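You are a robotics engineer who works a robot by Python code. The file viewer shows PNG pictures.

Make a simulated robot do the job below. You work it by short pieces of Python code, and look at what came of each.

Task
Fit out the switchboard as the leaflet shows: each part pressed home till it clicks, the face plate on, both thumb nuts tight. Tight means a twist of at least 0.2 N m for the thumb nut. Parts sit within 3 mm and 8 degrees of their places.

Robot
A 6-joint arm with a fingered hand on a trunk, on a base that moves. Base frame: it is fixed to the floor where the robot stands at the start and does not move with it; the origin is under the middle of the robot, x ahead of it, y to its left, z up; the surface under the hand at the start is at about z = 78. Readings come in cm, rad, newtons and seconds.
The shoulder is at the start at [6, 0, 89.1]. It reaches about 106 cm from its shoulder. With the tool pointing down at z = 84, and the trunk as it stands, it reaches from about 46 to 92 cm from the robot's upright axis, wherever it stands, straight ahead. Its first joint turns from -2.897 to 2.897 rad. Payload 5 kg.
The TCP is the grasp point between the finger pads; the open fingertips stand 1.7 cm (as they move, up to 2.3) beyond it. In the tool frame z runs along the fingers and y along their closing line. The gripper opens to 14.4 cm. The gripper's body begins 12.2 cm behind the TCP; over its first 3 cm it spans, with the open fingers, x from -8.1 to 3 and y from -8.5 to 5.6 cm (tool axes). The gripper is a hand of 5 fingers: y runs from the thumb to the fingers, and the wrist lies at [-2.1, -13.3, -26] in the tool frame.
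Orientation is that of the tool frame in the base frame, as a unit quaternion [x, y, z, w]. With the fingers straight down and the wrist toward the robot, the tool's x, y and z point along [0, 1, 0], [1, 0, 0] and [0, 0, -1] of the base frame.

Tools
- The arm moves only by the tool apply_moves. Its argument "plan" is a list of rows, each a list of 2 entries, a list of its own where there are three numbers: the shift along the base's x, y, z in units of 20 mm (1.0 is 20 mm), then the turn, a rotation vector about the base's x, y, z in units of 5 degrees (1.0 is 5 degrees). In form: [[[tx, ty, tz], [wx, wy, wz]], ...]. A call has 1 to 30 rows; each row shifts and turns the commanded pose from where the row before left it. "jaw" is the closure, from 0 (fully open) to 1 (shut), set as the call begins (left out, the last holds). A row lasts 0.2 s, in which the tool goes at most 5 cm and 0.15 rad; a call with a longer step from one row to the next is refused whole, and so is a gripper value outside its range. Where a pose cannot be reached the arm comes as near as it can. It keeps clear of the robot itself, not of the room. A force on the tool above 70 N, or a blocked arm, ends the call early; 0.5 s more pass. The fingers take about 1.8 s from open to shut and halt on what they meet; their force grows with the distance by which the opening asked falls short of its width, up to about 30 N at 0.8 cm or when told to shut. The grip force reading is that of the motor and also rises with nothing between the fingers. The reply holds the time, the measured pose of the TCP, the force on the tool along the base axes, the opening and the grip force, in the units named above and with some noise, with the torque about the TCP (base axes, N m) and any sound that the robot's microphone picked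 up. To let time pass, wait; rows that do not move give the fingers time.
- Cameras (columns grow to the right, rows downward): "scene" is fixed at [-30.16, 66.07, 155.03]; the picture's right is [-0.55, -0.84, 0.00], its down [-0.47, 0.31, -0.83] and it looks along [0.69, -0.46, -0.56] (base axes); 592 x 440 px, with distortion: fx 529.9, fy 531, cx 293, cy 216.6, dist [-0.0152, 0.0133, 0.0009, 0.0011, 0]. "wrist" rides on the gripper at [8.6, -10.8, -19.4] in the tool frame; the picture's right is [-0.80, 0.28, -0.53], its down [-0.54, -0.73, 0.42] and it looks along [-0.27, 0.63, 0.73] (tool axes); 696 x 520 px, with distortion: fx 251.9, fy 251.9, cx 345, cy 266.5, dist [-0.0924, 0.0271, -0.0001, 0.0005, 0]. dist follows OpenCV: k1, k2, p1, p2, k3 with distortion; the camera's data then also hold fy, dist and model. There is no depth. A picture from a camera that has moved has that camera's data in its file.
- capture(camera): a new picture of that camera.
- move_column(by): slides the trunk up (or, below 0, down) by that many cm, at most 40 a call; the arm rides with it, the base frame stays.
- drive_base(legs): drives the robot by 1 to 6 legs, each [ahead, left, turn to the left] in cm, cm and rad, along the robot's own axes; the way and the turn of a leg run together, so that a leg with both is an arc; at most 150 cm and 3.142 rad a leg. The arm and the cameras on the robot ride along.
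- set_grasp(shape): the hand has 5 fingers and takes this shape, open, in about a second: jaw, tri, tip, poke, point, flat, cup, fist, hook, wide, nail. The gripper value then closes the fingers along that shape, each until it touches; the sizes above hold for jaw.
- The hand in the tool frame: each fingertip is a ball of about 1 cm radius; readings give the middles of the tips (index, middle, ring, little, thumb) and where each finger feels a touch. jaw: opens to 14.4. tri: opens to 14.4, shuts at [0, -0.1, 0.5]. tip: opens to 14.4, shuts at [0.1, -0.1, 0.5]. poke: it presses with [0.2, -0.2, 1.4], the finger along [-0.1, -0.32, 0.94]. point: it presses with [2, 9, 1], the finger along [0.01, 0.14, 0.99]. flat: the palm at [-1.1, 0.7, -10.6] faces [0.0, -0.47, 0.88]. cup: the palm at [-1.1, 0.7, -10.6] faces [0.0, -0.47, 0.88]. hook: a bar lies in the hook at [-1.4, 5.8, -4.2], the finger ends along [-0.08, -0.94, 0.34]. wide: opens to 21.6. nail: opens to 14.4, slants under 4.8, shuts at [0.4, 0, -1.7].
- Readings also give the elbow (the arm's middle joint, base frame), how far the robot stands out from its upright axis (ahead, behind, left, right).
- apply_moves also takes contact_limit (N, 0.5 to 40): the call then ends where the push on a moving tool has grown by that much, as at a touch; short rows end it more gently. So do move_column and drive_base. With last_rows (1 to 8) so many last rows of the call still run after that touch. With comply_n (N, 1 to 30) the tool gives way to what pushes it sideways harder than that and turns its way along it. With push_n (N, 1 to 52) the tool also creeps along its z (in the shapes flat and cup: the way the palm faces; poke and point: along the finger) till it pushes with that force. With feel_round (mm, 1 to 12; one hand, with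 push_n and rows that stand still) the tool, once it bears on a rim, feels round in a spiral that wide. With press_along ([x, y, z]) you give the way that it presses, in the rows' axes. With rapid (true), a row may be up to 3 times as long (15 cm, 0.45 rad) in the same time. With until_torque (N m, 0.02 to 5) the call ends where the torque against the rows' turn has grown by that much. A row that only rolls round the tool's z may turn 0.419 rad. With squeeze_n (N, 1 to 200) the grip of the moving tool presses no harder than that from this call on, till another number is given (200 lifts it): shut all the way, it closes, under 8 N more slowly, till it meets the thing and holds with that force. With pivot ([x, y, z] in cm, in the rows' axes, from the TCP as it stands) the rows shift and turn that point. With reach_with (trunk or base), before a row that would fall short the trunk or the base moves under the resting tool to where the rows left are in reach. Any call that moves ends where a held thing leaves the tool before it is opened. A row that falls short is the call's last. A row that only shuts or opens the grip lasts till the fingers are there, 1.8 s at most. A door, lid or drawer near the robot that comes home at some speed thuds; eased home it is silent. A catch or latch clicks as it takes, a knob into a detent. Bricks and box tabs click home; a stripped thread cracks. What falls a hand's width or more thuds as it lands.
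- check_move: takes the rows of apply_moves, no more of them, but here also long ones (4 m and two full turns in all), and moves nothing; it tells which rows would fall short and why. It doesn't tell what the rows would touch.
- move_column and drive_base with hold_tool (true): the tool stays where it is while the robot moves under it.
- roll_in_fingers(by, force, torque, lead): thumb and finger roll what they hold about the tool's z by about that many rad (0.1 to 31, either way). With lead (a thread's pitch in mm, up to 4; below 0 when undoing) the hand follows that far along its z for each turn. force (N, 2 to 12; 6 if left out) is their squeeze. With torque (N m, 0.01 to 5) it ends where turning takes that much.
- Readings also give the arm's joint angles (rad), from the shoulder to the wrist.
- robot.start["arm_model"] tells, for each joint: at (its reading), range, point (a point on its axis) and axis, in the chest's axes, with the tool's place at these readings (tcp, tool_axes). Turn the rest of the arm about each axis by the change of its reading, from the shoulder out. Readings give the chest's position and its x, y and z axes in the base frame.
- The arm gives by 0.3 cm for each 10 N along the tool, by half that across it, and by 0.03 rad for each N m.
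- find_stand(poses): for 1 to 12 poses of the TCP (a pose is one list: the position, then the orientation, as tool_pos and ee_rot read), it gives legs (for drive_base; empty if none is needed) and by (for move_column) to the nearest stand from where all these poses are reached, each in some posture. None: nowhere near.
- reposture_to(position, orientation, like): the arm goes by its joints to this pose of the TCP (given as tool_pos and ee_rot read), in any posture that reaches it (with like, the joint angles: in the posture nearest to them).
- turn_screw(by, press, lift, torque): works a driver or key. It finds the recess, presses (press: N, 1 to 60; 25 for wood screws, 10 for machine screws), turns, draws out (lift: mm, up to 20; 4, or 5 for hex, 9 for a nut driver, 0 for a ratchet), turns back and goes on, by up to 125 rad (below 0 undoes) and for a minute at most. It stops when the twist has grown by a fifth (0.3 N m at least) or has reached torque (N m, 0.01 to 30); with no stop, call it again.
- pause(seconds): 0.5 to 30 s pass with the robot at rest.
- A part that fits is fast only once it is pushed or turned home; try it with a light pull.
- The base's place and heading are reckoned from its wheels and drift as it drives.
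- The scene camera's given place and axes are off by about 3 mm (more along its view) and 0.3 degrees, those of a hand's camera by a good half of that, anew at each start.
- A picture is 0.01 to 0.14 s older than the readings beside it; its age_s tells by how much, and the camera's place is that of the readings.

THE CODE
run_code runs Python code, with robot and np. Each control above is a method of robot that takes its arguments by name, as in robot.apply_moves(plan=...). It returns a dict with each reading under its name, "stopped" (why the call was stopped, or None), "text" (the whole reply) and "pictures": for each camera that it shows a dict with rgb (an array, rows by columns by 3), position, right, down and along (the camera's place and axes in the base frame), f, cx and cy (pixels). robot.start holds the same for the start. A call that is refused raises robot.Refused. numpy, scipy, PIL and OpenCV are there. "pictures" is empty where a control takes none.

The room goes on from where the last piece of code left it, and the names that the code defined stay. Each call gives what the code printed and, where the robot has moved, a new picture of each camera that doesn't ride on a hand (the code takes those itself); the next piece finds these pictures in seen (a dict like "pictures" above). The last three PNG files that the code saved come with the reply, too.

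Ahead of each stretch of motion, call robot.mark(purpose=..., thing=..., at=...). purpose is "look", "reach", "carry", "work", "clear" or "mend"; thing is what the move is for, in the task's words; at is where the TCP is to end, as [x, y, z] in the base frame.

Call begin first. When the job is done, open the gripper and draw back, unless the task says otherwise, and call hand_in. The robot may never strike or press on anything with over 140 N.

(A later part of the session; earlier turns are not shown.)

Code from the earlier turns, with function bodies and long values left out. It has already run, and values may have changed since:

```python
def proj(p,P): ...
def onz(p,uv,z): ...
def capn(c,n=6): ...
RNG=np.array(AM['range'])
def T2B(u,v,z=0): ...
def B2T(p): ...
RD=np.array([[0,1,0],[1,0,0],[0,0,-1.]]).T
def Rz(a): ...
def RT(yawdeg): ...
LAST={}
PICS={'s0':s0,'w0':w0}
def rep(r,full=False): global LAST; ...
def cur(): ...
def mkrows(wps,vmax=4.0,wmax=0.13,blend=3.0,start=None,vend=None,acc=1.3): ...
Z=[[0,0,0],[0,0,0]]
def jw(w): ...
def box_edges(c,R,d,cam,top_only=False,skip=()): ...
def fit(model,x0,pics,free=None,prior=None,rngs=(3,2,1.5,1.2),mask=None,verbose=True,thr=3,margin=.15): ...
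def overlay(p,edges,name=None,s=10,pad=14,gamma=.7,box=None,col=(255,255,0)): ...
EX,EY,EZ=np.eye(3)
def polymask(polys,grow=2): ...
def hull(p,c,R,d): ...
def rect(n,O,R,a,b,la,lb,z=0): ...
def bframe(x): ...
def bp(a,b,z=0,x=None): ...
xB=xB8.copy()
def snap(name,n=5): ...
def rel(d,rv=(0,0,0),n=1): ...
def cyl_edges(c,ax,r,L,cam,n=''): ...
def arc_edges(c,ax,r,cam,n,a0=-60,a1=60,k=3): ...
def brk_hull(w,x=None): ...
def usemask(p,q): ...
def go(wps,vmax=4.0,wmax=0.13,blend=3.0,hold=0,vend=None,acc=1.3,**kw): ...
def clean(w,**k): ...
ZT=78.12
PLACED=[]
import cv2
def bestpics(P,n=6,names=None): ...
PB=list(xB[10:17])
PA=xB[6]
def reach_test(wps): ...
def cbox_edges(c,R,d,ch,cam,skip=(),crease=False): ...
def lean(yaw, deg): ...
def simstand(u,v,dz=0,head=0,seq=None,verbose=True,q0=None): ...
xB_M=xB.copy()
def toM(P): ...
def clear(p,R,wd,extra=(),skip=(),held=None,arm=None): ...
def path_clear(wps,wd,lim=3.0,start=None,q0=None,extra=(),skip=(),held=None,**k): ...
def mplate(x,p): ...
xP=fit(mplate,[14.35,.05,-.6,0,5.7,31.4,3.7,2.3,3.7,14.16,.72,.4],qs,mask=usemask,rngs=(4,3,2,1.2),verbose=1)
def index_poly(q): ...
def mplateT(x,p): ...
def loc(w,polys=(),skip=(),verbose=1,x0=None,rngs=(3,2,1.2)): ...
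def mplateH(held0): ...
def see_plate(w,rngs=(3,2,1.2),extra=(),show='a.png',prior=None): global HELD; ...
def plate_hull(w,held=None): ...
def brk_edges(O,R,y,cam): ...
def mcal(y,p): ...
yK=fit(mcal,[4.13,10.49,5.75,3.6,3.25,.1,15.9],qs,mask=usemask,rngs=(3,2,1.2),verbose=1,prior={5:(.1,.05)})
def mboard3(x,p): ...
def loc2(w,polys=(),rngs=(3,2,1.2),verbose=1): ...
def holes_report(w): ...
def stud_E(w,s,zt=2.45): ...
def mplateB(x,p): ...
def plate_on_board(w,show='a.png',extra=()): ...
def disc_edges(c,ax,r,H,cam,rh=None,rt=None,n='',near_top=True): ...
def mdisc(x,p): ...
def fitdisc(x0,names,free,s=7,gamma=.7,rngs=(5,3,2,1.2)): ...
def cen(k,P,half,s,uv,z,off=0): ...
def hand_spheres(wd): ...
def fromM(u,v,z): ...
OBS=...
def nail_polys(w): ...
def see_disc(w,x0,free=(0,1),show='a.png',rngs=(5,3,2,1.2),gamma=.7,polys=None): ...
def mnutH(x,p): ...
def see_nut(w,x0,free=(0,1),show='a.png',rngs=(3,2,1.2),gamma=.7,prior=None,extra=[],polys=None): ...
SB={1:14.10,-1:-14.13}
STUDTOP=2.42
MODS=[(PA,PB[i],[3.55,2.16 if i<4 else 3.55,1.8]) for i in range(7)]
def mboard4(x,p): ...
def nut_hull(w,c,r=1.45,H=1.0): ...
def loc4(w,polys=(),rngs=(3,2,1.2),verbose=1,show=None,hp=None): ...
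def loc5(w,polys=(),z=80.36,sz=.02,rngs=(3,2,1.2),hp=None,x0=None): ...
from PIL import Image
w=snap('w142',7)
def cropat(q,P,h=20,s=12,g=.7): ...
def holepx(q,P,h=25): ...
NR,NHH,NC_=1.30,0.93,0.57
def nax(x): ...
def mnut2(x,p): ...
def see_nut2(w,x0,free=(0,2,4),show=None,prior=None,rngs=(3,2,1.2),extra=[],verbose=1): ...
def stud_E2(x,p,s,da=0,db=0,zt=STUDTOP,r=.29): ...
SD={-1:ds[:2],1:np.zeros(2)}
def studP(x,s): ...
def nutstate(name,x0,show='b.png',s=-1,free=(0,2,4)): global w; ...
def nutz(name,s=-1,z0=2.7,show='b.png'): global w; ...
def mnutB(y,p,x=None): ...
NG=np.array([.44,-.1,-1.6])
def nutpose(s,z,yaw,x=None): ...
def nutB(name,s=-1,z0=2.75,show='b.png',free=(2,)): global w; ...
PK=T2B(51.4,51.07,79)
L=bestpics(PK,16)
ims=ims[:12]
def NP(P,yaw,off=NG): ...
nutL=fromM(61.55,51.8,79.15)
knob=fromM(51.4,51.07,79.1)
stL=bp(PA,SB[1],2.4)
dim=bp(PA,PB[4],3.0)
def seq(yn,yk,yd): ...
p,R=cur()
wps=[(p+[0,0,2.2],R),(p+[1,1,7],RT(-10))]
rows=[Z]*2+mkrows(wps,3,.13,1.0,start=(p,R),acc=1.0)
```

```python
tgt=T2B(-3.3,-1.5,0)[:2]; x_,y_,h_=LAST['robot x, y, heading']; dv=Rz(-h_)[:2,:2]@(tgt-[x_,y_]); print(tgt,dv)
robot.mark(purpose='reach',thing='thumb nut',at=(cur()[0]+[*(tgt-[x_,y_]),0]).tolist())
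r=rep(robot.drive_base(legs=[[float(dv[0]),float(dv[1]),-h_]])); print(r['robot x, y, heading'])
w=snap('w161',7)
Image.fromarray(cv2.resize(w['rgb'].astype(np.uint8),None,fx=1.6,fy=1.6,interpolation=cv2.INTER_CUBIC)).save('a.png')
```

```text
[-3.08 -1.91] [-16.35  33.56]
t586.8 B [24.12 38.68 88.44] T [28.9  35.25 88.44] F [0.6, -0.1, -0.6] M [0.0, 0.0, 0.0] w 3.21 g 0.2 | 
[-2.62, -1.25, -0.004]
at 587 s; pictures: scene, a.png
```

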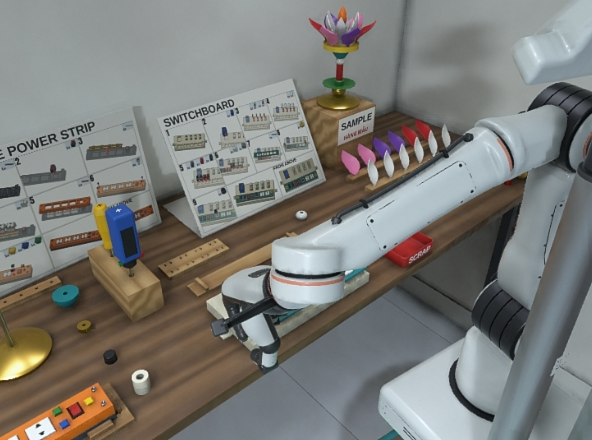

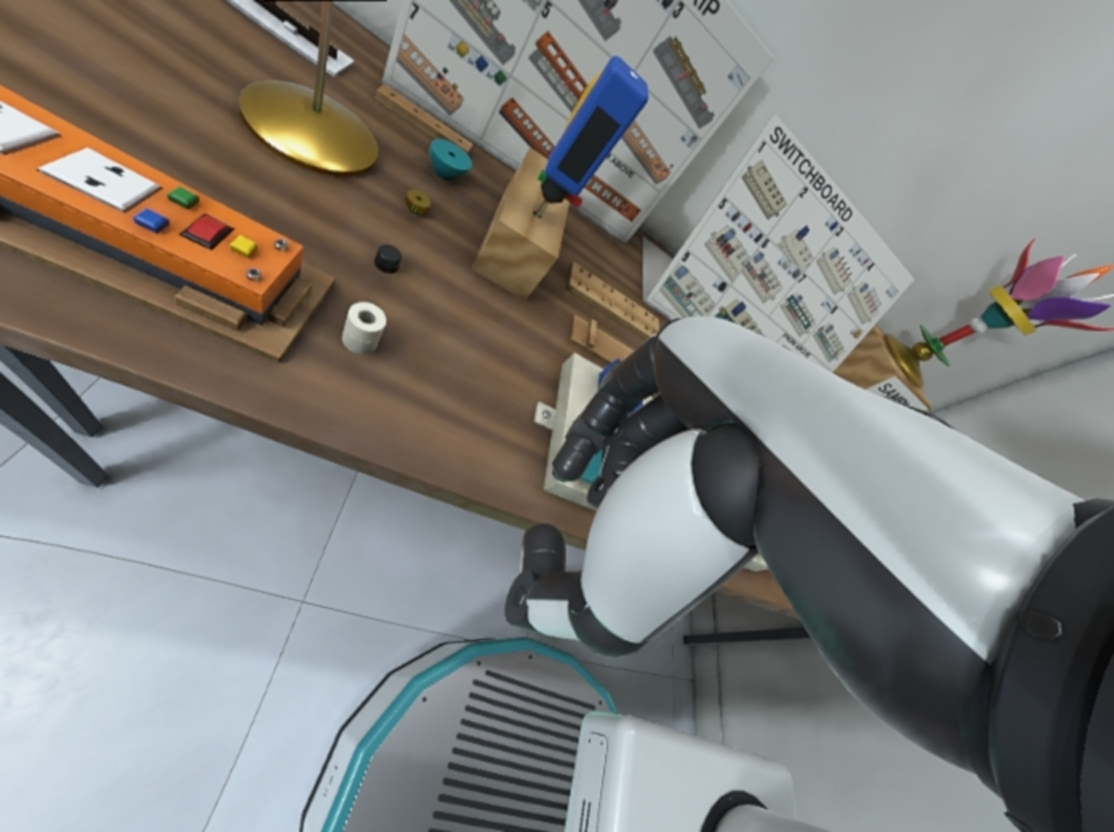

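```python
q=clean(w); q['mask']=polymask(nail_polys(w),1)
pn=np.ravel(onz(w,np.array([418.5,200])/1.6,79.6)); pk=np.ravel(onz(w,np.array([388,253])/1.6,79.7)); print(B2T(pn),B2T(pk))
yn=fit(mdisc,np.array([*B2T(pn)[:2],79.6-NHH,NR,NHH,.31]),[q],free=[0,1],mask=usemask,rngs=(3,2,1.2),verbose=1,margin=.02)
yk=fit(mdisc,np.array([*B2T(pk)[:2],ZT,1.1,1.55,0]),[q],free=[0,1,3,4],mask=usemask,rngs=(3,2,1.2),verbose=1,margin=.02)
overlay(w,mdisc(yn,q)+mdisc(yk,q),'a.png',s=10,pad=12,gamma=.7)
off=np.mean([yn[:2]-[61.55,51.8],yk[:2]-[51.4,51.07]],0); print('offset from M frame',yn[:2]-[61.55,51.8],yk[:2]-[51.4,51.07])
xB_R=xB.copy(); xB[:4]=xB_M[:4]; xB[0]+=off[0]; xB[1]+=off[1]; xB[2]=80.38; print(xB[:4])
for yaw in (-10,-20):
    pg,Rg=NP(T2B(yn[0],yn[1],79.15),yaw,np.array([.42,-.05,-1.75]))
    wps=[(T2B(50,50,87.5),RT(yaw)),(pg+[0,0,4.5],Rg),(pg,Rg)]
    print(yaw,B2T(pg)); path_clear(wps,3.7,lim=5); print(reach_test(wps))
```

```text
[62.33 51.3  79.6 ] [52.24 50.97 79.7 ]
fit [62.645, 51.433, 78.67, 1.3, 0.93, 0.31] rms 0.38 med 0.15 n 66
fit [52.449, 50.884, 78.12, 1.079, 1.546, 0.0] rms 0.12 med 0.10 n 38
offset from M frame [ 1.1  -0.37] [ 1.05 -0.19]
[44.18 14.3  80.38  0.08]
-10 [62.62 51.01 77.4 ]
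14 rows; min q2 -0.09 min|q6| 1.24 ik 0.0; {'blue': (-0.4, 18, 12), 'table': (-0.4, 0, 14), 'drivers': (0.4, 15, 14)}
every row is in reach
-20 [62.55 51.02 77.4 ]
14 rows; min q2 -0.09 min|q6| 1.42 ik 0.0; {'blue': (-0.4, 18, 14), 'table': (-0.4, 0, 14), 'drivers': (0.1, 15, 14)}
every row is in reach
at 587 s; pictures: scene, a.png
```

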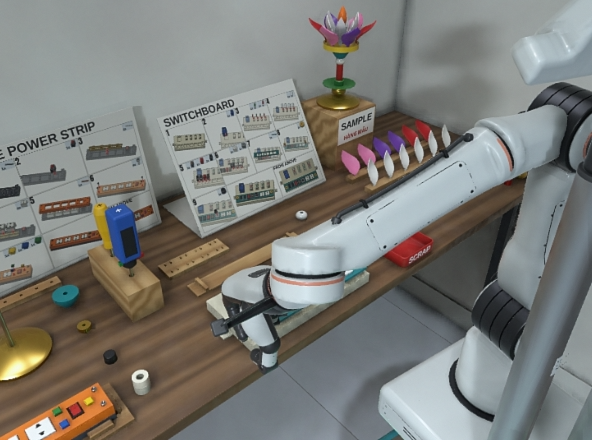

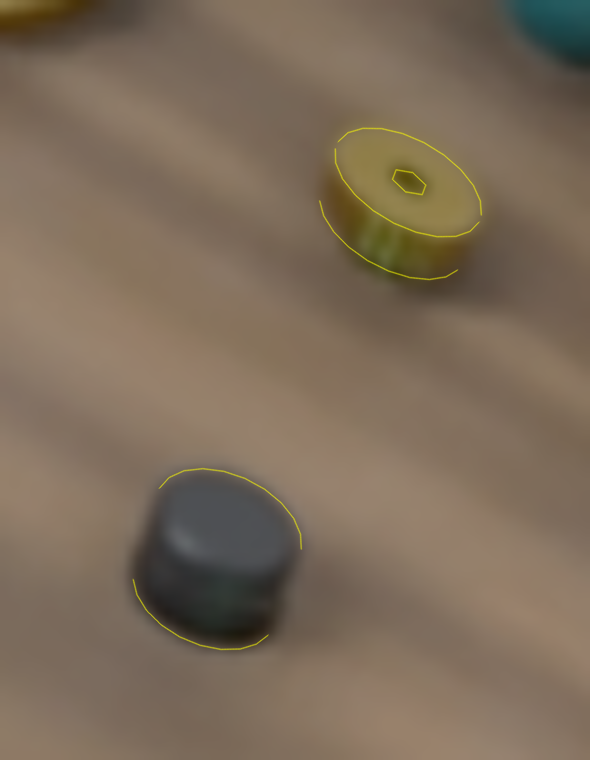

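```python
print(np.c_[np.arange(len(hand_spheres(3.7))),hand_spheres(3.7)].round(1))
nutP=T2B(yn[0],yn[1],79.15); NGP=np.array([.42,-.05,-1.75])
for ln in (0,8,12):
  for yaw in (10,0,-15,-30,-40):
    R=lean(yaw,ln); p=nutP-R@NGP; c=clear(p,R,3.7,skip=('table',))
    print(ln,yaw,{n:(round(v[0],1),int(v[1])) for n,v in c.items() if v[0]<4},reach_test([(p+[0,0,6],R),(p,R)])[:22])
# driver model overlay
def TM2B(u,v,z): return fromM(u,v,z)
E=cyl_edges(fromM(64,40,92),EZ,3,17,w['position'])+arc_edges(fromM(64,40,100.5),EZ,3,w['position'],'t',0,360,16)+box_edges(fromM(67.65,39.95,81.2),RT(0)@RD.T,np.array([18.7,7.3,6.4]),w['position'])
overlay(w,E,'a.png',s=5,pad=20,gamma=.8)
sc=capn('scene',5)
E=cyl_edges(T2B(64,40,92),EZ,3,17,sc['position'])+arc_edges(T2B(64,40,100.5),EZ,3,sc['position'],'t',0,360,16)+box_edges(T2B(67.65,39.95,81.2),RT(0)@RD.T,np.array([18.7,7.3,6.4]),sc['position'])
overlay(sc,E,'b.png',s=6,pad=20,gamma=.8)
```

```text
[[  0.    0.4   3.   -1.4   1. ]
 [  1.    0.5   4.6  -2.6   1.1]
 [  2.    0.8   6.2  -4.5   1.2]
 [  3.    1.2   5.4  -7.    1.2]
 [  4.    1.5   4.6  -9.5   1.6]
 [  5.    0.3  -3.   -1.5   1. ]
 [  6.    0.2  -5.1  -2.9   1.3]
 [  7.    0.   -5.2  -5.    1.4]
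 [  8.   -0.3  -5.6  -6.5   1.9]
 [  9.   -0.5  -4.6  -9.5   2.6]
 [ 10.   -1.3   1.   -3.9   1.1]
 [ 11.   -1.3   3.5  -5.    1.1]
 [ 12.   -3.5   0.5  -4.8   1.1]
 [ 13.   -3.5   3.   -5.8   1.1]
 [ 14.   -5.5   0.3  -5.9   1.1]
 [ 15.   -5.8   3.   -6.8   1.1]
 [ 16.   -6.5   3.5  -9.5   1.6]
 [ 17.   -3.    4.4  -9.5   1.6]
 [ 18.   -5.7   3.2 -11.5   2.5]
 [ 19.   -5.7   0.  -13.    2.5]
 [ 20.   -5.7  -3.  -14.6   2.5]
 [ 21.   -5.7  -6.  -16.3   2.5]
 [ 22.   -5.7   2.8 -15.5   2.5]
 [ 23.   -5.7  -1.  -18.    2.5]
 [ 24.   -2.4   3.2 -11.5   2.5]
 [ 25.   -2.4   0.  -13.    2.5]
 [ 26.   -2.4  -3.  -14.6   2.5]
 [ 27.   -2.4  -6.  -16.3   2.5]
 [ 28.   -2.4   2.8 -15.5   2.5]
 [ 29.   -2.4  -1.  -18.    2.5]
 [ 30.    0.9   3.2 -11.5   2.5]
 [ 31.    0.9   0.  -13.    2.5]
 [ 32.    0.9  -3.  -14.6   2.5]
 [ 33.    0.9  -6.  -16.3   2.5]
 [ 34.    0.9   2.8 -15.5   2.5]
 [ 35.    0.9  -1.  -18.    2.5]
 [ 36.   -2.1  -8.  -19.5   4.5]
 [ 37.   -2.1 -13.3 -26.    7. ]
 [ 38.    8.7 -10.8 -19.4   3. ]
 [ 39.    4.  -10.  -20.5   1.5]]
0 10 {'drivers': (1.2, 14), 'blue': (0.3, 19), 'yellowdrv': (3.9, 18)} every row is in reach
0 0 {'drivers': (0.8, 15), 'blue': (0.1, 22)} every row is in reach
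0 -15 {'drivers': (0.2, 15), 'blue': (-0.5, 18)} every row is in reach
0 -30 {'drivers': (0.1, 15), 'blue': (-0.0, 18)} would fall short: row 
0 -40 {'drivers': (0.3, 15), 'blue': (0.8, 18), 'rod': (2.0, 38)} would fall short: row 
8 10 {'drivers': (1.9, 14), 'blue': (2.0, 19)} every row is in reach
8 0 {'drivers': (1.6, 15), 'blue': (1.4, 16)} every row is in reach
8 -15 {'drivers': (1.0, 15), 'blue': (0.6, 16)} would fall short: row 
8 -30 {'drivers': (0.8, 15), 'blue': (0.8, 16), 'rod': (3.2, 38)} would fall short: row 
8 -40 {'drivers': (0.9, 15), 'blue': (1.2, 18), 'rod': (1.0, 38)} would fall short: row 
12 10 {'drivers': (2.2, 14), 'blue': (2.8, 19), 'goldbase': (3.8, 2)} every row is in reach
12 0 {'drivers': (2.1, 14), 'blue': (2.0, 16)} every row is in reach
12 -15 {'drivers': (1.5, 15), 'blue': (1.2, 16)} would fall short: row 
12 -30 {'drivers': (1.3, 15), 'blue': (1.2, 16), 'rod': (3.0, 38)} would fall short: row 
12 -40 {'drivers': (1.4, 15), 'blue': (1.5, 18), 'goldbase': (3.9, 7), 'rod': (0.8, 38)} would fall short: row
at 587 s; pictures: scene, a.png, b.png
```

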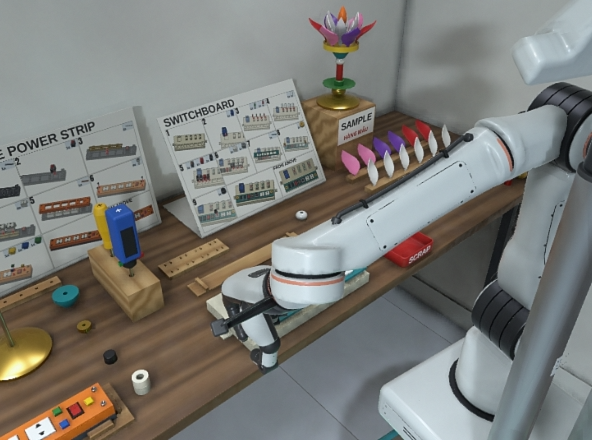

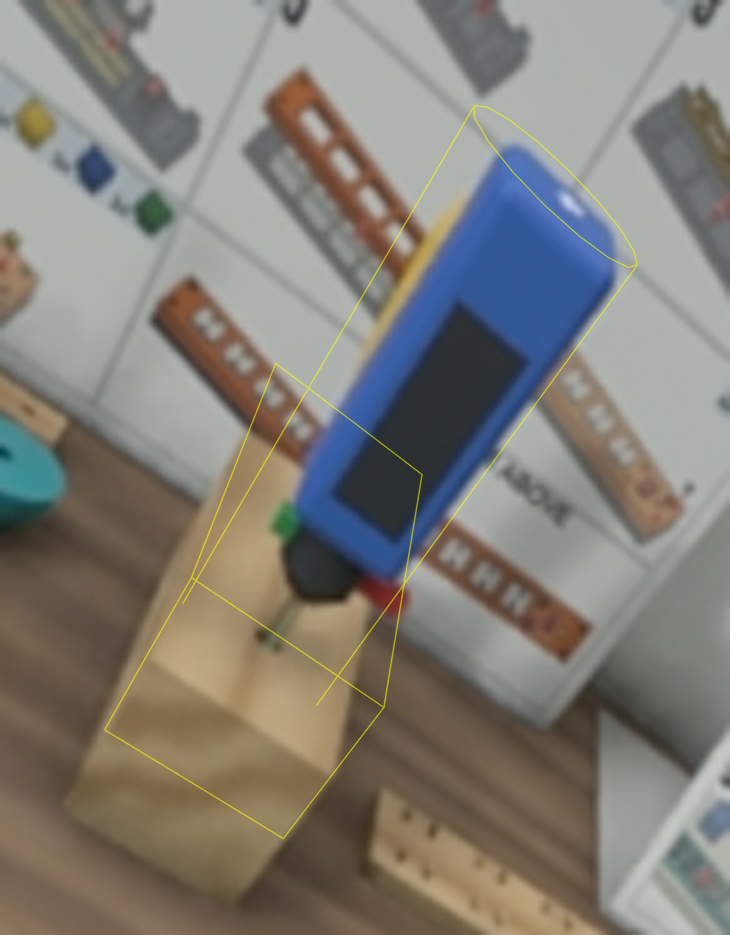

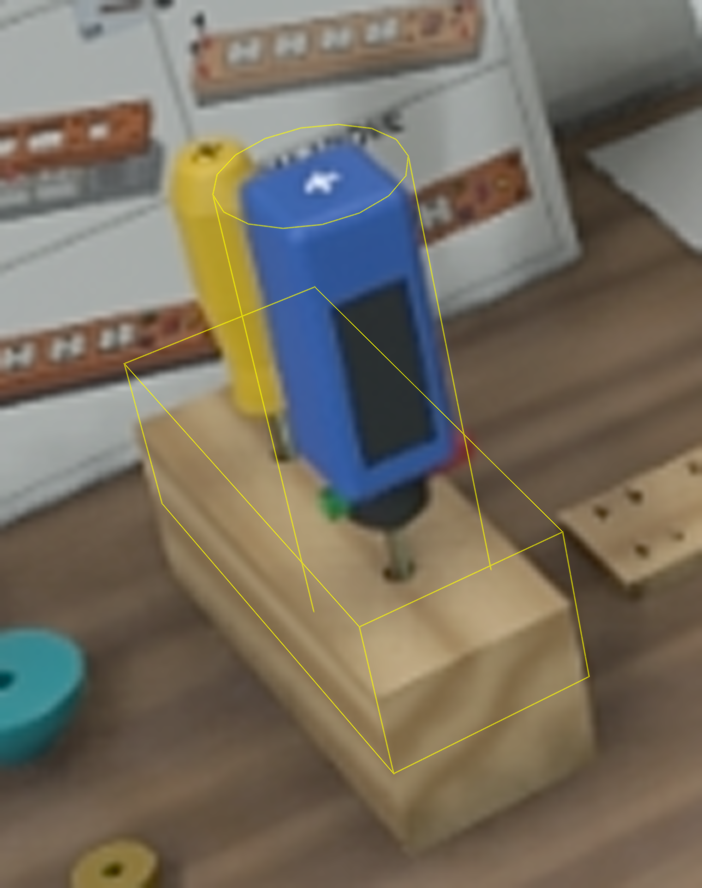

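```python
u=np.array([450,153])/1.6
us=np.array([64.5,293.0])
for z in (80,80.5,81,81.5): print(z,toM(np.atleast_2d(onz(w,u,z))).round(1),B2T(np.ravel(onz(sc,us,z))).round(1))
E=arc_edges(np.ravel(onz(w,u,80.8)),EZ,2.6,w['position'],'t',0,360,24)
overlay(w,E,'a.png',s=8,pad=25,gamma=.8)
```

```text
80 [[73.1 51.5 79.9]] [72.9 51.5 80. ]
80.5 [[72.1 51.4 80.4]] [72.2 51.7 80.5]
81 [[71.2 51.3 80.9]] [71.6 51.8 81. ]
81.5 [[70.2 51.2 81.4]] [71.  51.9 81.5]
at 587 s; pictures: a.png
```

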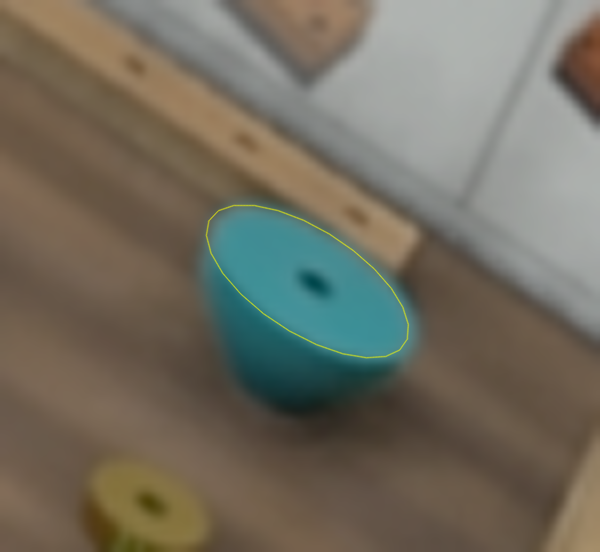

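```python
OBS.append(('teal','c',71.3,51.4,2.8,70,80.9)); OBS.append(('knob','c',51.4,51.07,1.15,70,79.7))
OBS[:]=[o for o in OBS if o[0]!='blue']+[('blue','b',61.8,66.3,37.8,42.2,87,100.5),('bluebtn','b',63,65,42,42.8,88,90.2)]
Rg=lean(20,6); pg=nutP-Rg@NGP; print(B2T(pg))
print({n:(round(v[0],1),int(v[1])) for n,v in clear(pg,Rg,3.6,skip=('table',)).items() if v[0]<4})
wps=[(T2B(50,51,86),lean(14,6)),(T2B(59,52,83),Rg),(pg+[0,0,2.6],Rg)]
path_clear(wps,3.6,lim=4); print(reach_test(wps+[(pg,Rg)]))
robot.mark(purpose='reach',thing='thumb nut',at=pg.tolist())
r=go(wps,vmax=4,blend=3,vend=.9,jaw=jw(3.6))
def nut_table(name,P0,show='b.png'):
    global w
    w=snap(name,7); q=clean(w); q['mask']=polymask(nail_polys(w),1); T=B2T(P0)
    y=fit(mdisc,np.array([T[0],T[1],79.6-NHH,NR,NHH,.31]),[q],free=[0,1],mask=usemask,rngs=(5,3,2,1.2),verbose=1,margin=.02)
    overlay(w,mdisc(y,q),show,s=9,pad=30,gamma=.7); P,R=w['tool']; mid=T2B(y[0],y[1],79.6-NHH/2); print('mid in tool',R.T@(mid-P),'rel',mid-P); return mid,mid-P
nutP,rl=nut_table('w162',nutP)
```

```text
[62.9  50.89 77.45]
{'drivers': (2.0, 14), 'goldbase': (3.1, 2), 'teal': (1.4, 2), 'knob': (3.3, 6), 'blue': (1.8, 20), 'bluebtn': (1.9, 19)}
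13 rows; min q2 -0.09 min|q6| 0.95 ik 0.0; {'blue': (1.8, 20, 13), 'table': (2.2, 0, 13), 'teal': (2.3, 1, 13), 'drivers': (2.6, 14, 13), 'bluebtn': (2.9, 19, 13), 'knob': (3.9, 6, 12)}
every row is in reach
t590.6 B [55.66 58.84 80.03] T [62.77 51.18 80.03] F [-0.7, -0.1, -1.0] M [-0.02, -0.04, 0.0] w 3.4 g 0.1 | joints allow a turn about the tool's z of: [0.698, -1.222]
fit [62.329, 51.475, 78.67, 1.3, 0.93, 0.31] rms 0.33 med 0.22 n 70
mid in tool [ 0.39 -0.42  0.66] rel [-0.52  0.09 -0.7 ]
at 591 s; pictures: scene, b.png
```

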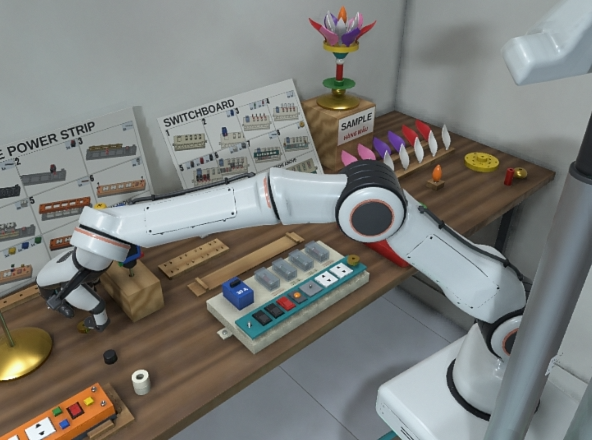

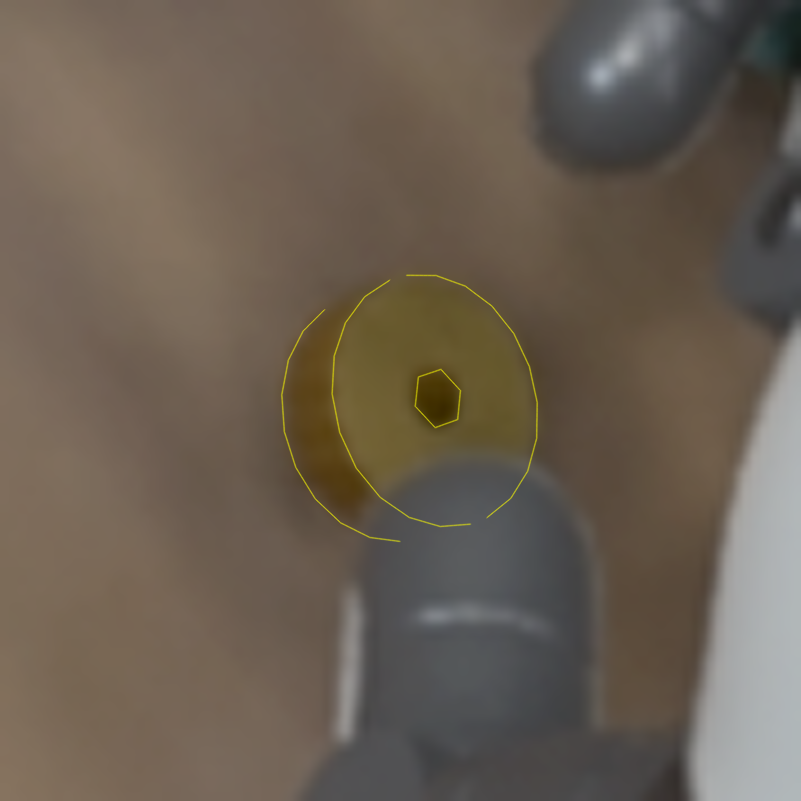

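```python
P,R=w['tool']; ray_=(nutP-w['position']); ray_/=-ray_[2]; rl2=rl+ray_*.1
d=rl2-R@np.array([.42,-.03,-1.55]); print(d)
robot.mark(purpose='reach',thing='thumb nut',at=(cur()[0]+d).tolist())
r=rep(robot.apply_moves(plan=rel([d[0]*.8,d[1]*.8,-.7])+rel([d[0]*.2,d[1]*.2,-1.0])+rel([0,0,d[2]+1.7])))
nutP,rl=nut_table('w163',nutP); print(w['tool'][0],LAST['fingertips'])
```

```text
[-0.15 -0.43 -2.3 ]
t591.6 B [55.64 58.24 77.59] T [62.68 50.59 77.59] F [-0.5, -0.8, 0.3] M [0.02, 0.02, -0.03] w 3.4 g 0.0 | joints allow a turn about the tool's z of: [0.698, -1.222]
fit [62.564, 51.38, 78.67, 1.3, 0.93, 0.31] rms 0.29 med 0.20 n 69
mid in tool [ 0.46  0.01 -1.44] rel [-0.27  0.54  1.39]
[55.69 58.47 77.75] [[0.22, 2.81, -1.61], [-1.27, -0.5, -6.72], [-3.52, -1.08, -7.91], [-5.04, -1.22, -8.82], [0.27, -3.0, -1.78]]
at 592 s; pictures: scene, b.png
```

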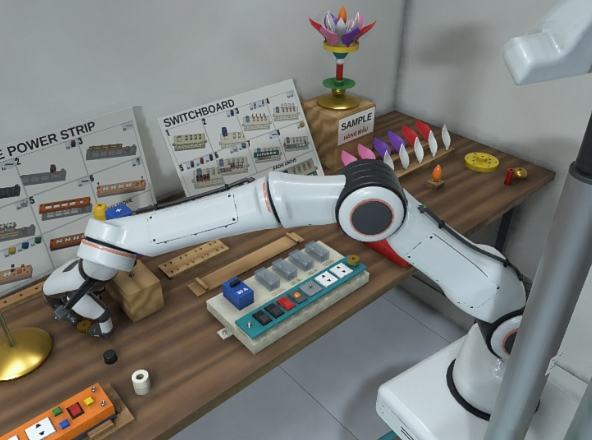

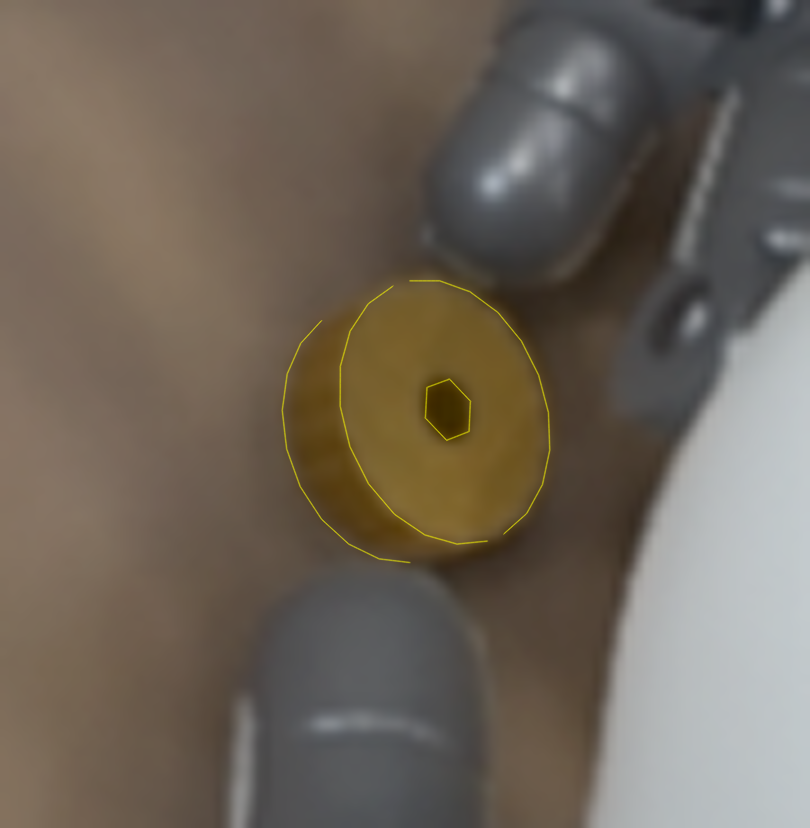

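```python
robot.mark(purpose='reach',thing='thumb nut',at=cur()[0].tolist())
r=rep(robot.apply_moves(plan=[Z]*4,jaw=1,squeeze_n=6))
w=snap('w164',7); xq=see_nut2(w,[.48,-.08,-1.55,0,6],free=(0,2,4),show='b.png'); print(LAST['fingertips'])
```

```text
t593.3 B [55.63 58.29 77.58] T [62.67 50.64 77.58] F [0.0, -0.6, 0.1] M [0.01, -0.02, 0.02] w 2.0 g 6.2 | mean force: [-0.01, 0.06, -0.34] ; touch: [[0.32, 1.2, -1.45], -, -, -, [0.45, -1.41, -1.81]] ; joints allow a turn about the tool's z of: [0.698, -1.222]
fit [0.495, -0.08, -1.51, 0.0, 6.83] rms 0.35 med 0.32 n 42
[[0.47, 1.94, -1.49], [-1.15, -0.55, -7.79], [-3.49, -1.0, -8.89], [-5.1, -0.97, -9.72], [0.34, -2.28, -1.75]]
at 593 s; pictures: scene, b.png
```

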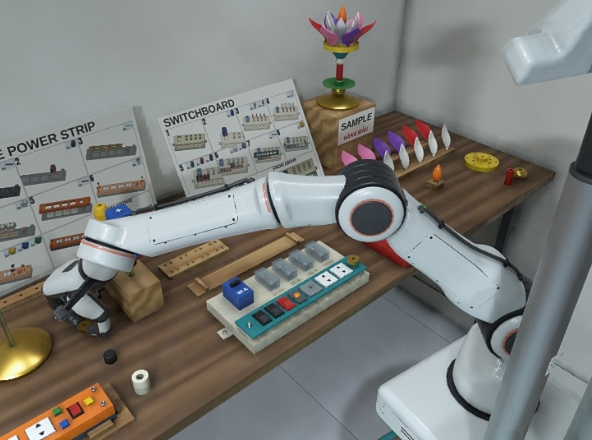

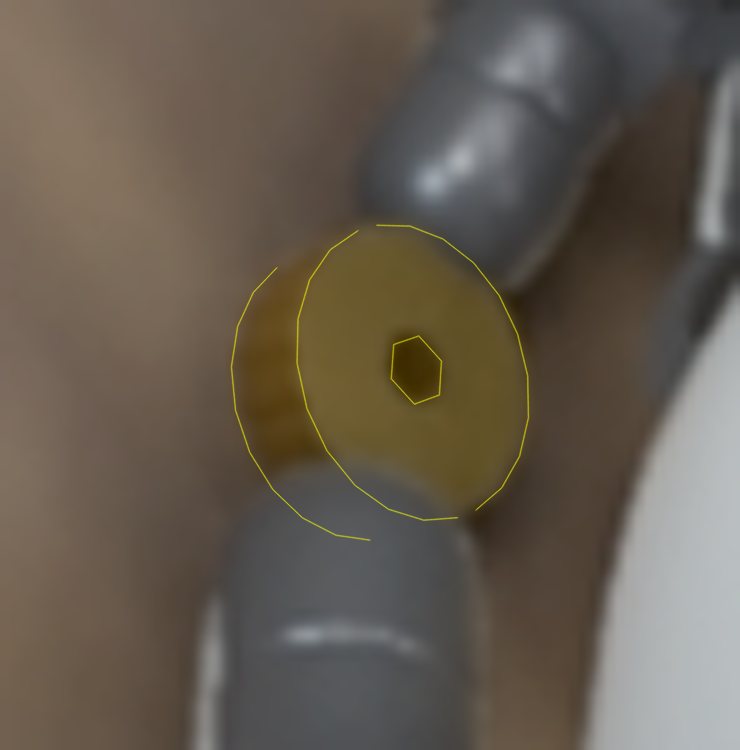

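```python
p,R=cur(); Rh=lean(0,6.5); S=bp(PA,SB[1],STUDTOP); ph=S+[0,0,1.03+1.5]-Rh@xq[:3]; print(B2T(ph))
OBS[:]=[o for o in OBS if o[0]!='nutL']
wps=[(p+[0,0,3.2],R),(T2B(52,50,85.5),lean(14,6)),(T2B(41,33,86),Rh),(ph,Rh)]
held=[(.5,-.08,-1.5,1.4)]
path_clear(wps,2.0,lim=3.5,held=held,vmax=4,blend=2.5,acc=.9,vend=.9); print(reach_test(wps))
robot.mark(purpose='carry',thing='thumb nut',at=(ph-[0,0,2.1]).tolist())
r=go(wps,vmax=4,blend=2.5,acc=.9,vend=.9)
w=snap('w165',7); xq=see_nut2(w,xq,free=(0,2,4),show=None)
overlay(w,mboard4(xB,clean(w))+stud_E2(xB,w,1)+mnut2(xq,w),'a.png',s=2,pad=10,gamma=1)
Image.fromarray(cv2.resize(w['rgb'][150:400,200:480].astype(np.uint8),None,fx=4,fy=4,interpolation=cv2.INTER_CUBIC)).save('b.png')
```

```text
[39.73 27.73 83.89]
14 rows; min q2 -0.12 min|q6| 0.90 ik 0.0; {'table': (0.3, 40, 1), 'blue': (1.6, 20, 1), 'drivers': (1.8, 14, 1), 'bluebtn': (1.9, 19, 1), 'modules': (2.1, 40, 14), 'breaker': (2.2, 1, 14), 'teal': (2.3, 2, 1)}
every row is in reach
t596.7 B [35.67 32.62 84.01] T [39.57 27.75 84.01] F [-0.6, 1.0, -0.5] M [0.02, 0.02, 0.01] w 2.0 g 7.0 | touch: [[0.3, 1.23, -1.46], -, -, -, [0.51, -1.41, -1.78]] ; joints allow a turn about the tool's z of: [3.142, -0.698]
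fit [0.506, -0.08, -1.454, 0.0, 11.107] rms 0.41 med 0.25 n 42
at 597 s; pictures: scene, a.png, b.png
```

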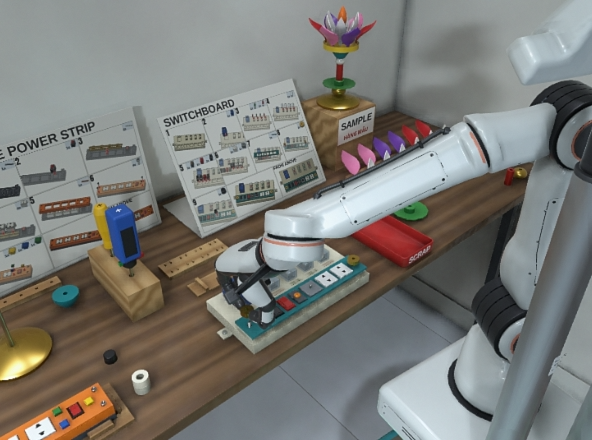

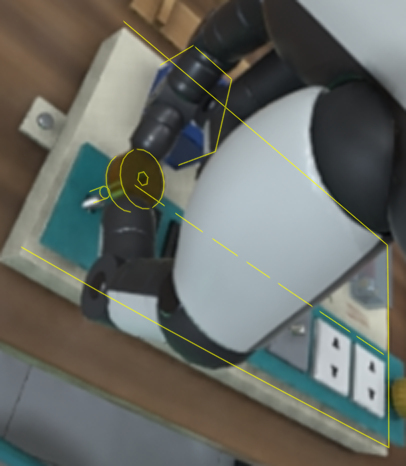

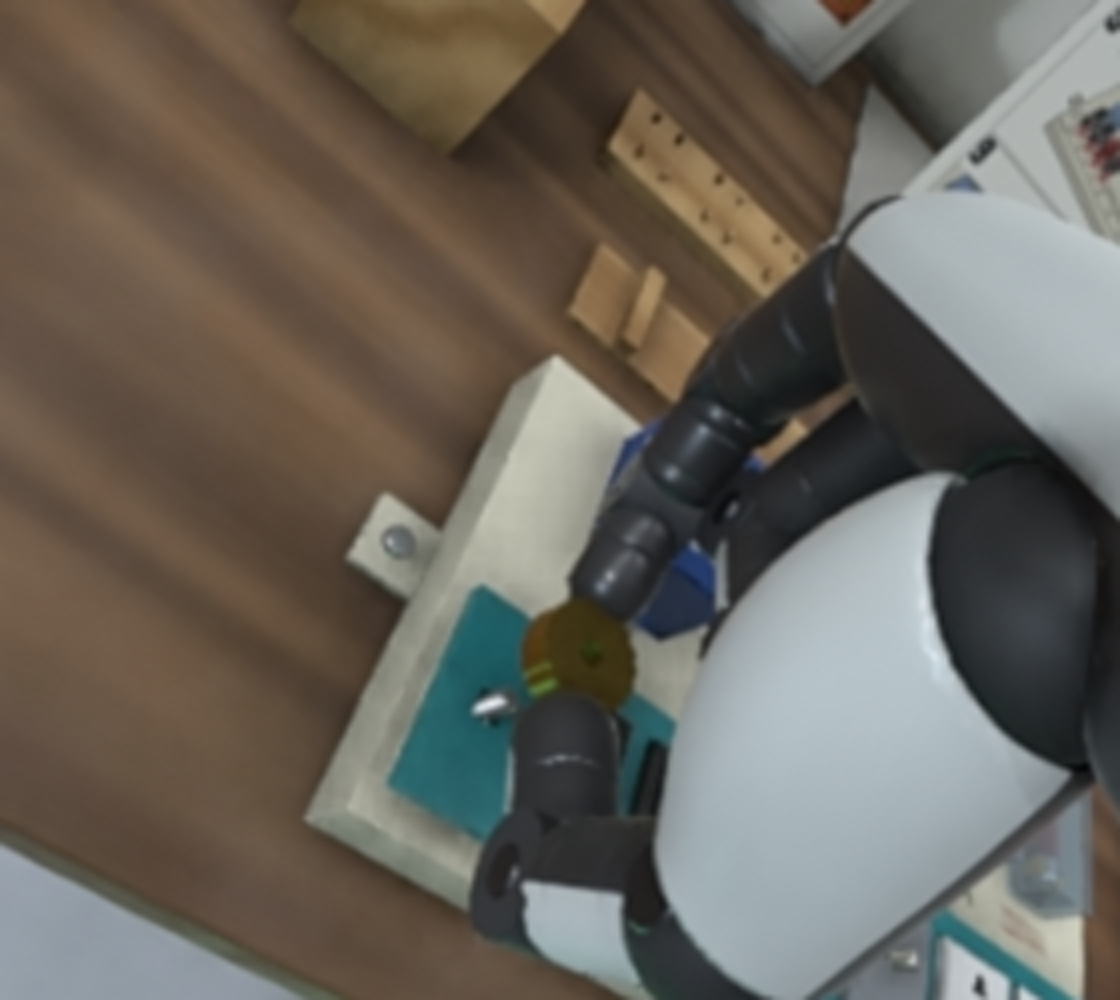

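```python
print(yK, xP, MODS)
def mboard6(x,p):
    O,R=bframe(x); cam=p['position']
    E=[('B'+n,a,b) for n,a,b in box_edges(O+R@[0,0,-2.26],R,[15.89,31.8,2.26],cam) if n in('x+1t','x-1t','x-1b','y-1t','y+1b','y+1t','v+1+1')]
    E+=[('P'+n,a,b) for n,a,b in rect('',O+R@[PA,0,1.29],R,0,0,xP[4],xP[5]) if n[-1] in 'FR']
    for i,(a,b,D) in enumerate(MODS): E+=[('m%d'%i+n,e0,e1) for n,e0,e1 in cbox_edges(O+R@[a,b,0],R,D,.19,cam) if n[-1] in'mt' and n[0]=='x']
    return E
HP2=np.array([(815,400),(860,385),(960,405),(1392,590),(1392,1040),(1300,1040),(1210,960),(1100,870),(1010,770),(945,690),(790,790),(735,785),(640,775),(630,740),(650,690),(712,690),(725,620),(745,570),(745,460)])/2
def loc6(w,polys=(),rngs=(3,2,1.2),show=None,x0=None,sz=.15,hp=None):
    x0=(xB if x0 is None else x0).copy(); O,R=bframe(x0)
    P=(nail_polys(w) if hp is None else hp)+[index_poly(w)]+[hull(w,O+R@[a,b,0],R,D) for a,b,D in PLACED[:4]]+[hull(w,O+R@[0,s*16.9,-2.2],R,[3,2.5,.6]) for s in(1,-1)]+[brk_hull(w,x0),hull(w,O+R@[5.6,10.49,3.2],R,[1.2,2.6,.9]),nut_hull(w,bp(PA,SB[-1],1.8,x0),1.5,1.2)]+list(polys)
    q=clean(w); m1=polymask(P,2); m2=polymask(P+[hull(w,O+R@[PA,0,.7],R,[5.9,31.4,.7])],2); m3=polymask(P+[hull(w,O+R@[a,b,1.3],R,[D[0],D[1],.7]) for a,b,D in MODS],2)
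    def f(x,p): return [e for e in mboard6(x,p) if e[0][0]==p['part']]
    qs=[dict(q,mask=m1,part='m'),dict(q,mask=m2,part='B'),dict(q,mask=m3,part='P')]
    x=fit(f,x0,qs,free=[0,1,2,3],mask=usemask,verbose=0,rngs=rngs,prior={0:(x0[0],.6),1:(x0[1],.6),2:(80.4,sz),3:(x0[3],.4)}); w['xB']=x
    if show: overlay(w,mboard6(x,q)+stud_E2(x,w,1),show,s=4,pad=10,gamma=1)
    return x
P,R=w['tool']; nh=[nut_hull(w,P+R@[.5,-.08,-1.0])]
# start from the stud's pixel
S0=bp(PA,SB[1],1.85); S1=np.ravel(onz(w,np.array([200+494/4,150+705/4]),S0[2])); print(B2T(S1)-B2T(S0))
x0=xB.copy(); x0[:2]+=(B2T(S1)-B2T(S0))[:2]
x=loc6(w,nh,rngs=(4,3,2,1.2),show='a.png',x0=x0); print(x[:4]); x=loc6(w,nh,show='a.png',x0=x); print(x[:4])
```

```text
[ 4.11 10.46  5.75  3.59  3.25  0.11 15.81] [14.45  0.04 -0.59 -0.11  5.67 31.22  3.74  2.35  3.76 14.1   0.71  0.5 ] [(-4.505875007710365, 11.06778515302786, [3.55, 2.16, 1.8]), (-4.505875007710365, 8.060365589519577, [3.55, 2.16, 1.8]), (-4.505875007710365, 5.051311831708979, [3.55, 2.16, 1.8]), (-4.505875007710365, 2.0482564341053293, [3.55, 2.16, 1.8]), (-4.505875007710365, -1.659304403840591, [3.55, 3.55, 1.8]), (-4.505875007710365, -6.074353033693646, [3.55, 3.55, 1.8]), (-4.505875007710365, -10.478279371157866, [3.55, 3.55, 1.8])]
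[-0.51  0.04  0.  ]
[43.67 14.22 80.45 -0.31]
[43.67 14.22 80.45 -0.3 ]
at 597 s; pictures: a.png
```

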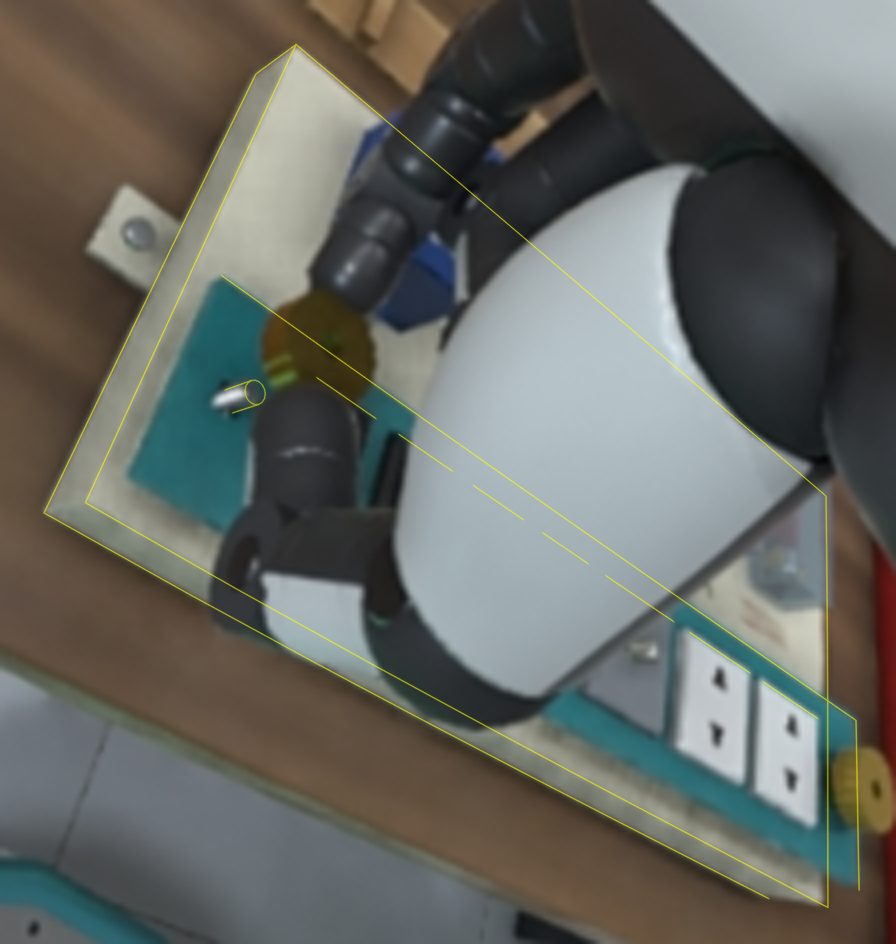

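```python
def studzoom(q,s,E=None,h=13,sc=18,name='a.png',c=None):
    pc=proj(q,[bp(PA,SB[s],1.9,q['xB']) if c is None else c])[0]; x0,y0=int(pc[0])-h,int(pc[1])-h
    c=q['rgb'][y0:y0+2*h,x0:x0+2*h].astype(float)
    a=cv2.resize((255*(c/255)**.6),None,fx=sc,fy=sc,interpolation=cv2.INTER_CUBIC).clip(0,255).astype(np.uint8)
    ch=c[...,0]/(c[...,1]+c[...,2]+1)*2; ch=cv2.resize(ch,None,fx=sc,fy=sc,interpolation=cv2.INTER_CUBIC); b=np.dstack([(255*(ch-.3)/.8).clip(0,255)]*3).astype(np.uint8)
    E=stud_E2(q['xB'],q,s,*SD[s]) if E is None else E
    for im in (a,b):
        for e in E:
            pp=(proj(q,[e[1],e[2]])-[x0,y0]+.5)*sc; cv2.line(im,tuple(int(v) for v in pp[0]),tuple(int(v) for v in pp[1]),(255,255,0) if im is a else (255,0,0),1)
    Image.fromarray(np.hstack([a,b])).save(name)
O,Rb=bframe(w['xB'])
studzoom(w,1,stud_E2(w['xB'],w,1)+rect('h',O+Rb@[PA,14.1,1.29],Rb,0,0,.71,.71))
for fr,x0 in (((0,2,4),[.5,-.08,-1.5,0,7]),((0,2,3,4),[.5,-.08,-1.5,0,7]),((0,2),[.5,-.08,-1.5,0,6.5])):
    see_nut2(w,x0,free=fr,rngs=(2,1.5,1))
xq=see_nut2(w,[.5,-.08,-1.5,0,7],rngs=(2,1.5,1),show='b.png')
```

```text
fit [0.51, -0.08, -1.459, 0.0, 11.081] rms 0.40 med 0.20 n 42
fit [0.513, -0.08, -1.454, 5.227, 6.86] rms 0.36 med 0.26 n 42
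fit [0.502, -0.08, -1.482, 0.0, 6.5] rms 0.50 med 0.45 n 40
fit [0.51, -0.08, -1.459, 0.0, 11.081] rms 0.40 med 0.20 n 42
at 597 s; pictures: a.png, b.png
```

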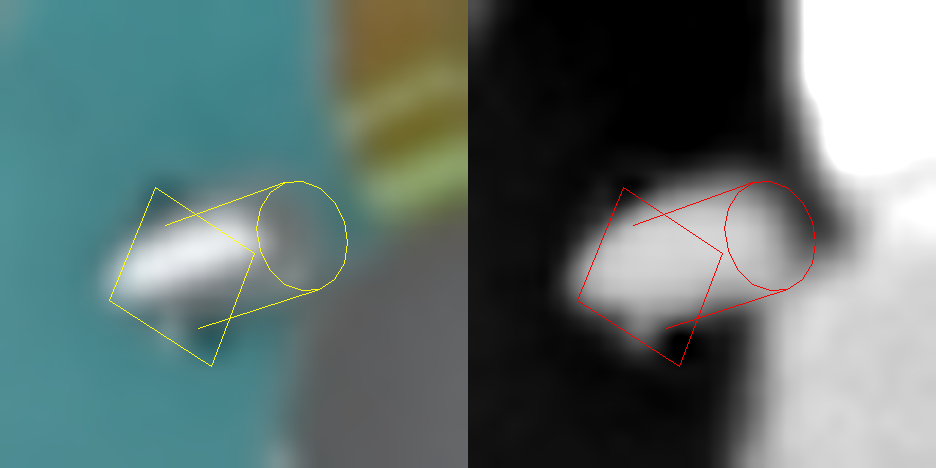

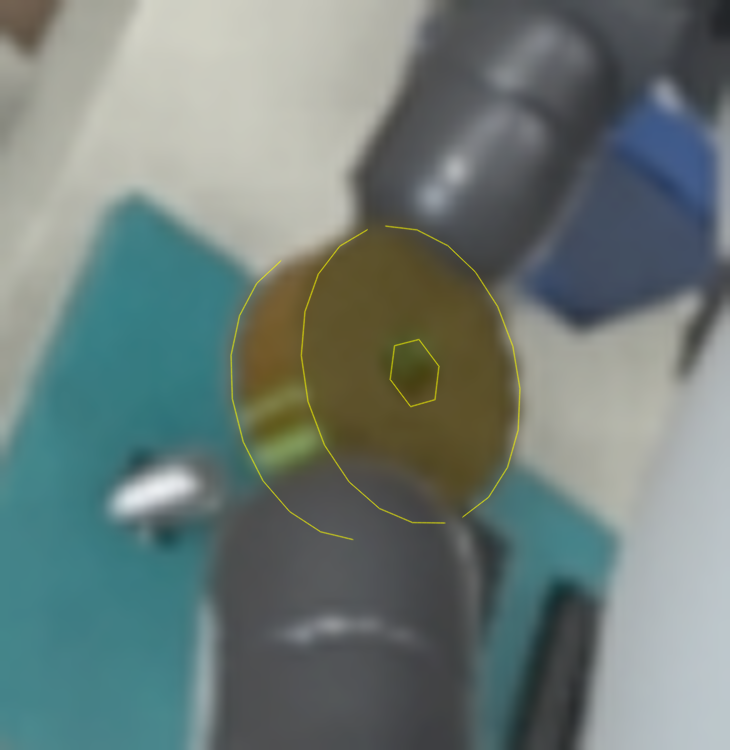

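```python
S=bp(PA,SB[1],STUDTOP,w['xB']); u=proj(w,[S])[0]+np.array([-1.05,-.45]); SD[1]=(Rb.T@(np.ravel(onz(w,u,S[2]))-S))[:2]; print(SD)
xB[:4]=w['xB'][:4]
def nutstate6(name,x0,show='b.png',s=1,free=(0,2),new=True):
    global w
    if new: w=snap(name,7)
    P,R=w['tool']; x=loc6(w,[nut_hull(w,P+R@[.5,-.08,-1.0])]); S=studP(x,s)
    xq=see_nut2(w,x0,free=free,show=show,extra=stud_E2(x,w,s,*SD[s]),rngs=(2,1.5,1))
    mid=P+R@xq[:3]; ax=R@nax(xq); mouth=mid-ax*1.03
    print('board',x[:4],'| stud-mid',(S-mid).round(3),'stud-mouth',(S-mouth).round(3),'nut axis tilt',np.degrees(ax[:2]).round(1)); return xq,S-mid,S-mouth
xq,dm,dmo=nutstate6('w165',[.47,-.04,-1.41,0,7.5],new=False,show=None)
d=dmo+[0,0,.35]
robot.mark(purpose='carry',thing='thumb nut',at=(cur()[0]+dmo-[0,0,.6]).tolist())
r=rep(robot.apply_moves(plan=rel([d[0]*.7,d[1]*.7,d[2]*.55])+rel([d[0]*.3,d[1]*.3,d[2]*.45])))
xq,dm,dmo=nutstate6('w166',xq)
```

```text
{-1: array([-0.03, -0.04]), 1: array([-0.02,  0.12])}
fit [0.51, -0.04, -1.453, 0.0, 7.5] rms 0.45 med 0.40 n 43
board [43.67 14.22 80.45 -0.3 ] | stud-mid [-0.41 -0.08 -2.46] stud-mouth [-0.41 -0.1  -1.43] nut axis tilt [ 0.1 -1.1]
t597.9 B [35.43 32.57 82.9 ] T [39.33 27.74 82.9 ] F [0.2, -0.4, -0.5] M [0.0, 0.01, 0.0] w 2.02 g 5.8 | touch: [[0.32, 1.18, -1.57], -, -, -, [0.4, -1.41, -1.83]] ; joints allow a turn about the tool's z of: [3.142, -0.698]
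fit [0.442, -0.04, -1.422, 0.0, 7.5] rms 0.37 med 0.23 n 38
board [43.57 14.14 80.44 -0.38] | stud-mid [-0.11  0.03 -1.36] stud-mouth [-0.11  0.01 -0.33] nut axis tilt [ 0.1 -1. ]
at 598 s; pictures: scene, b.png
```

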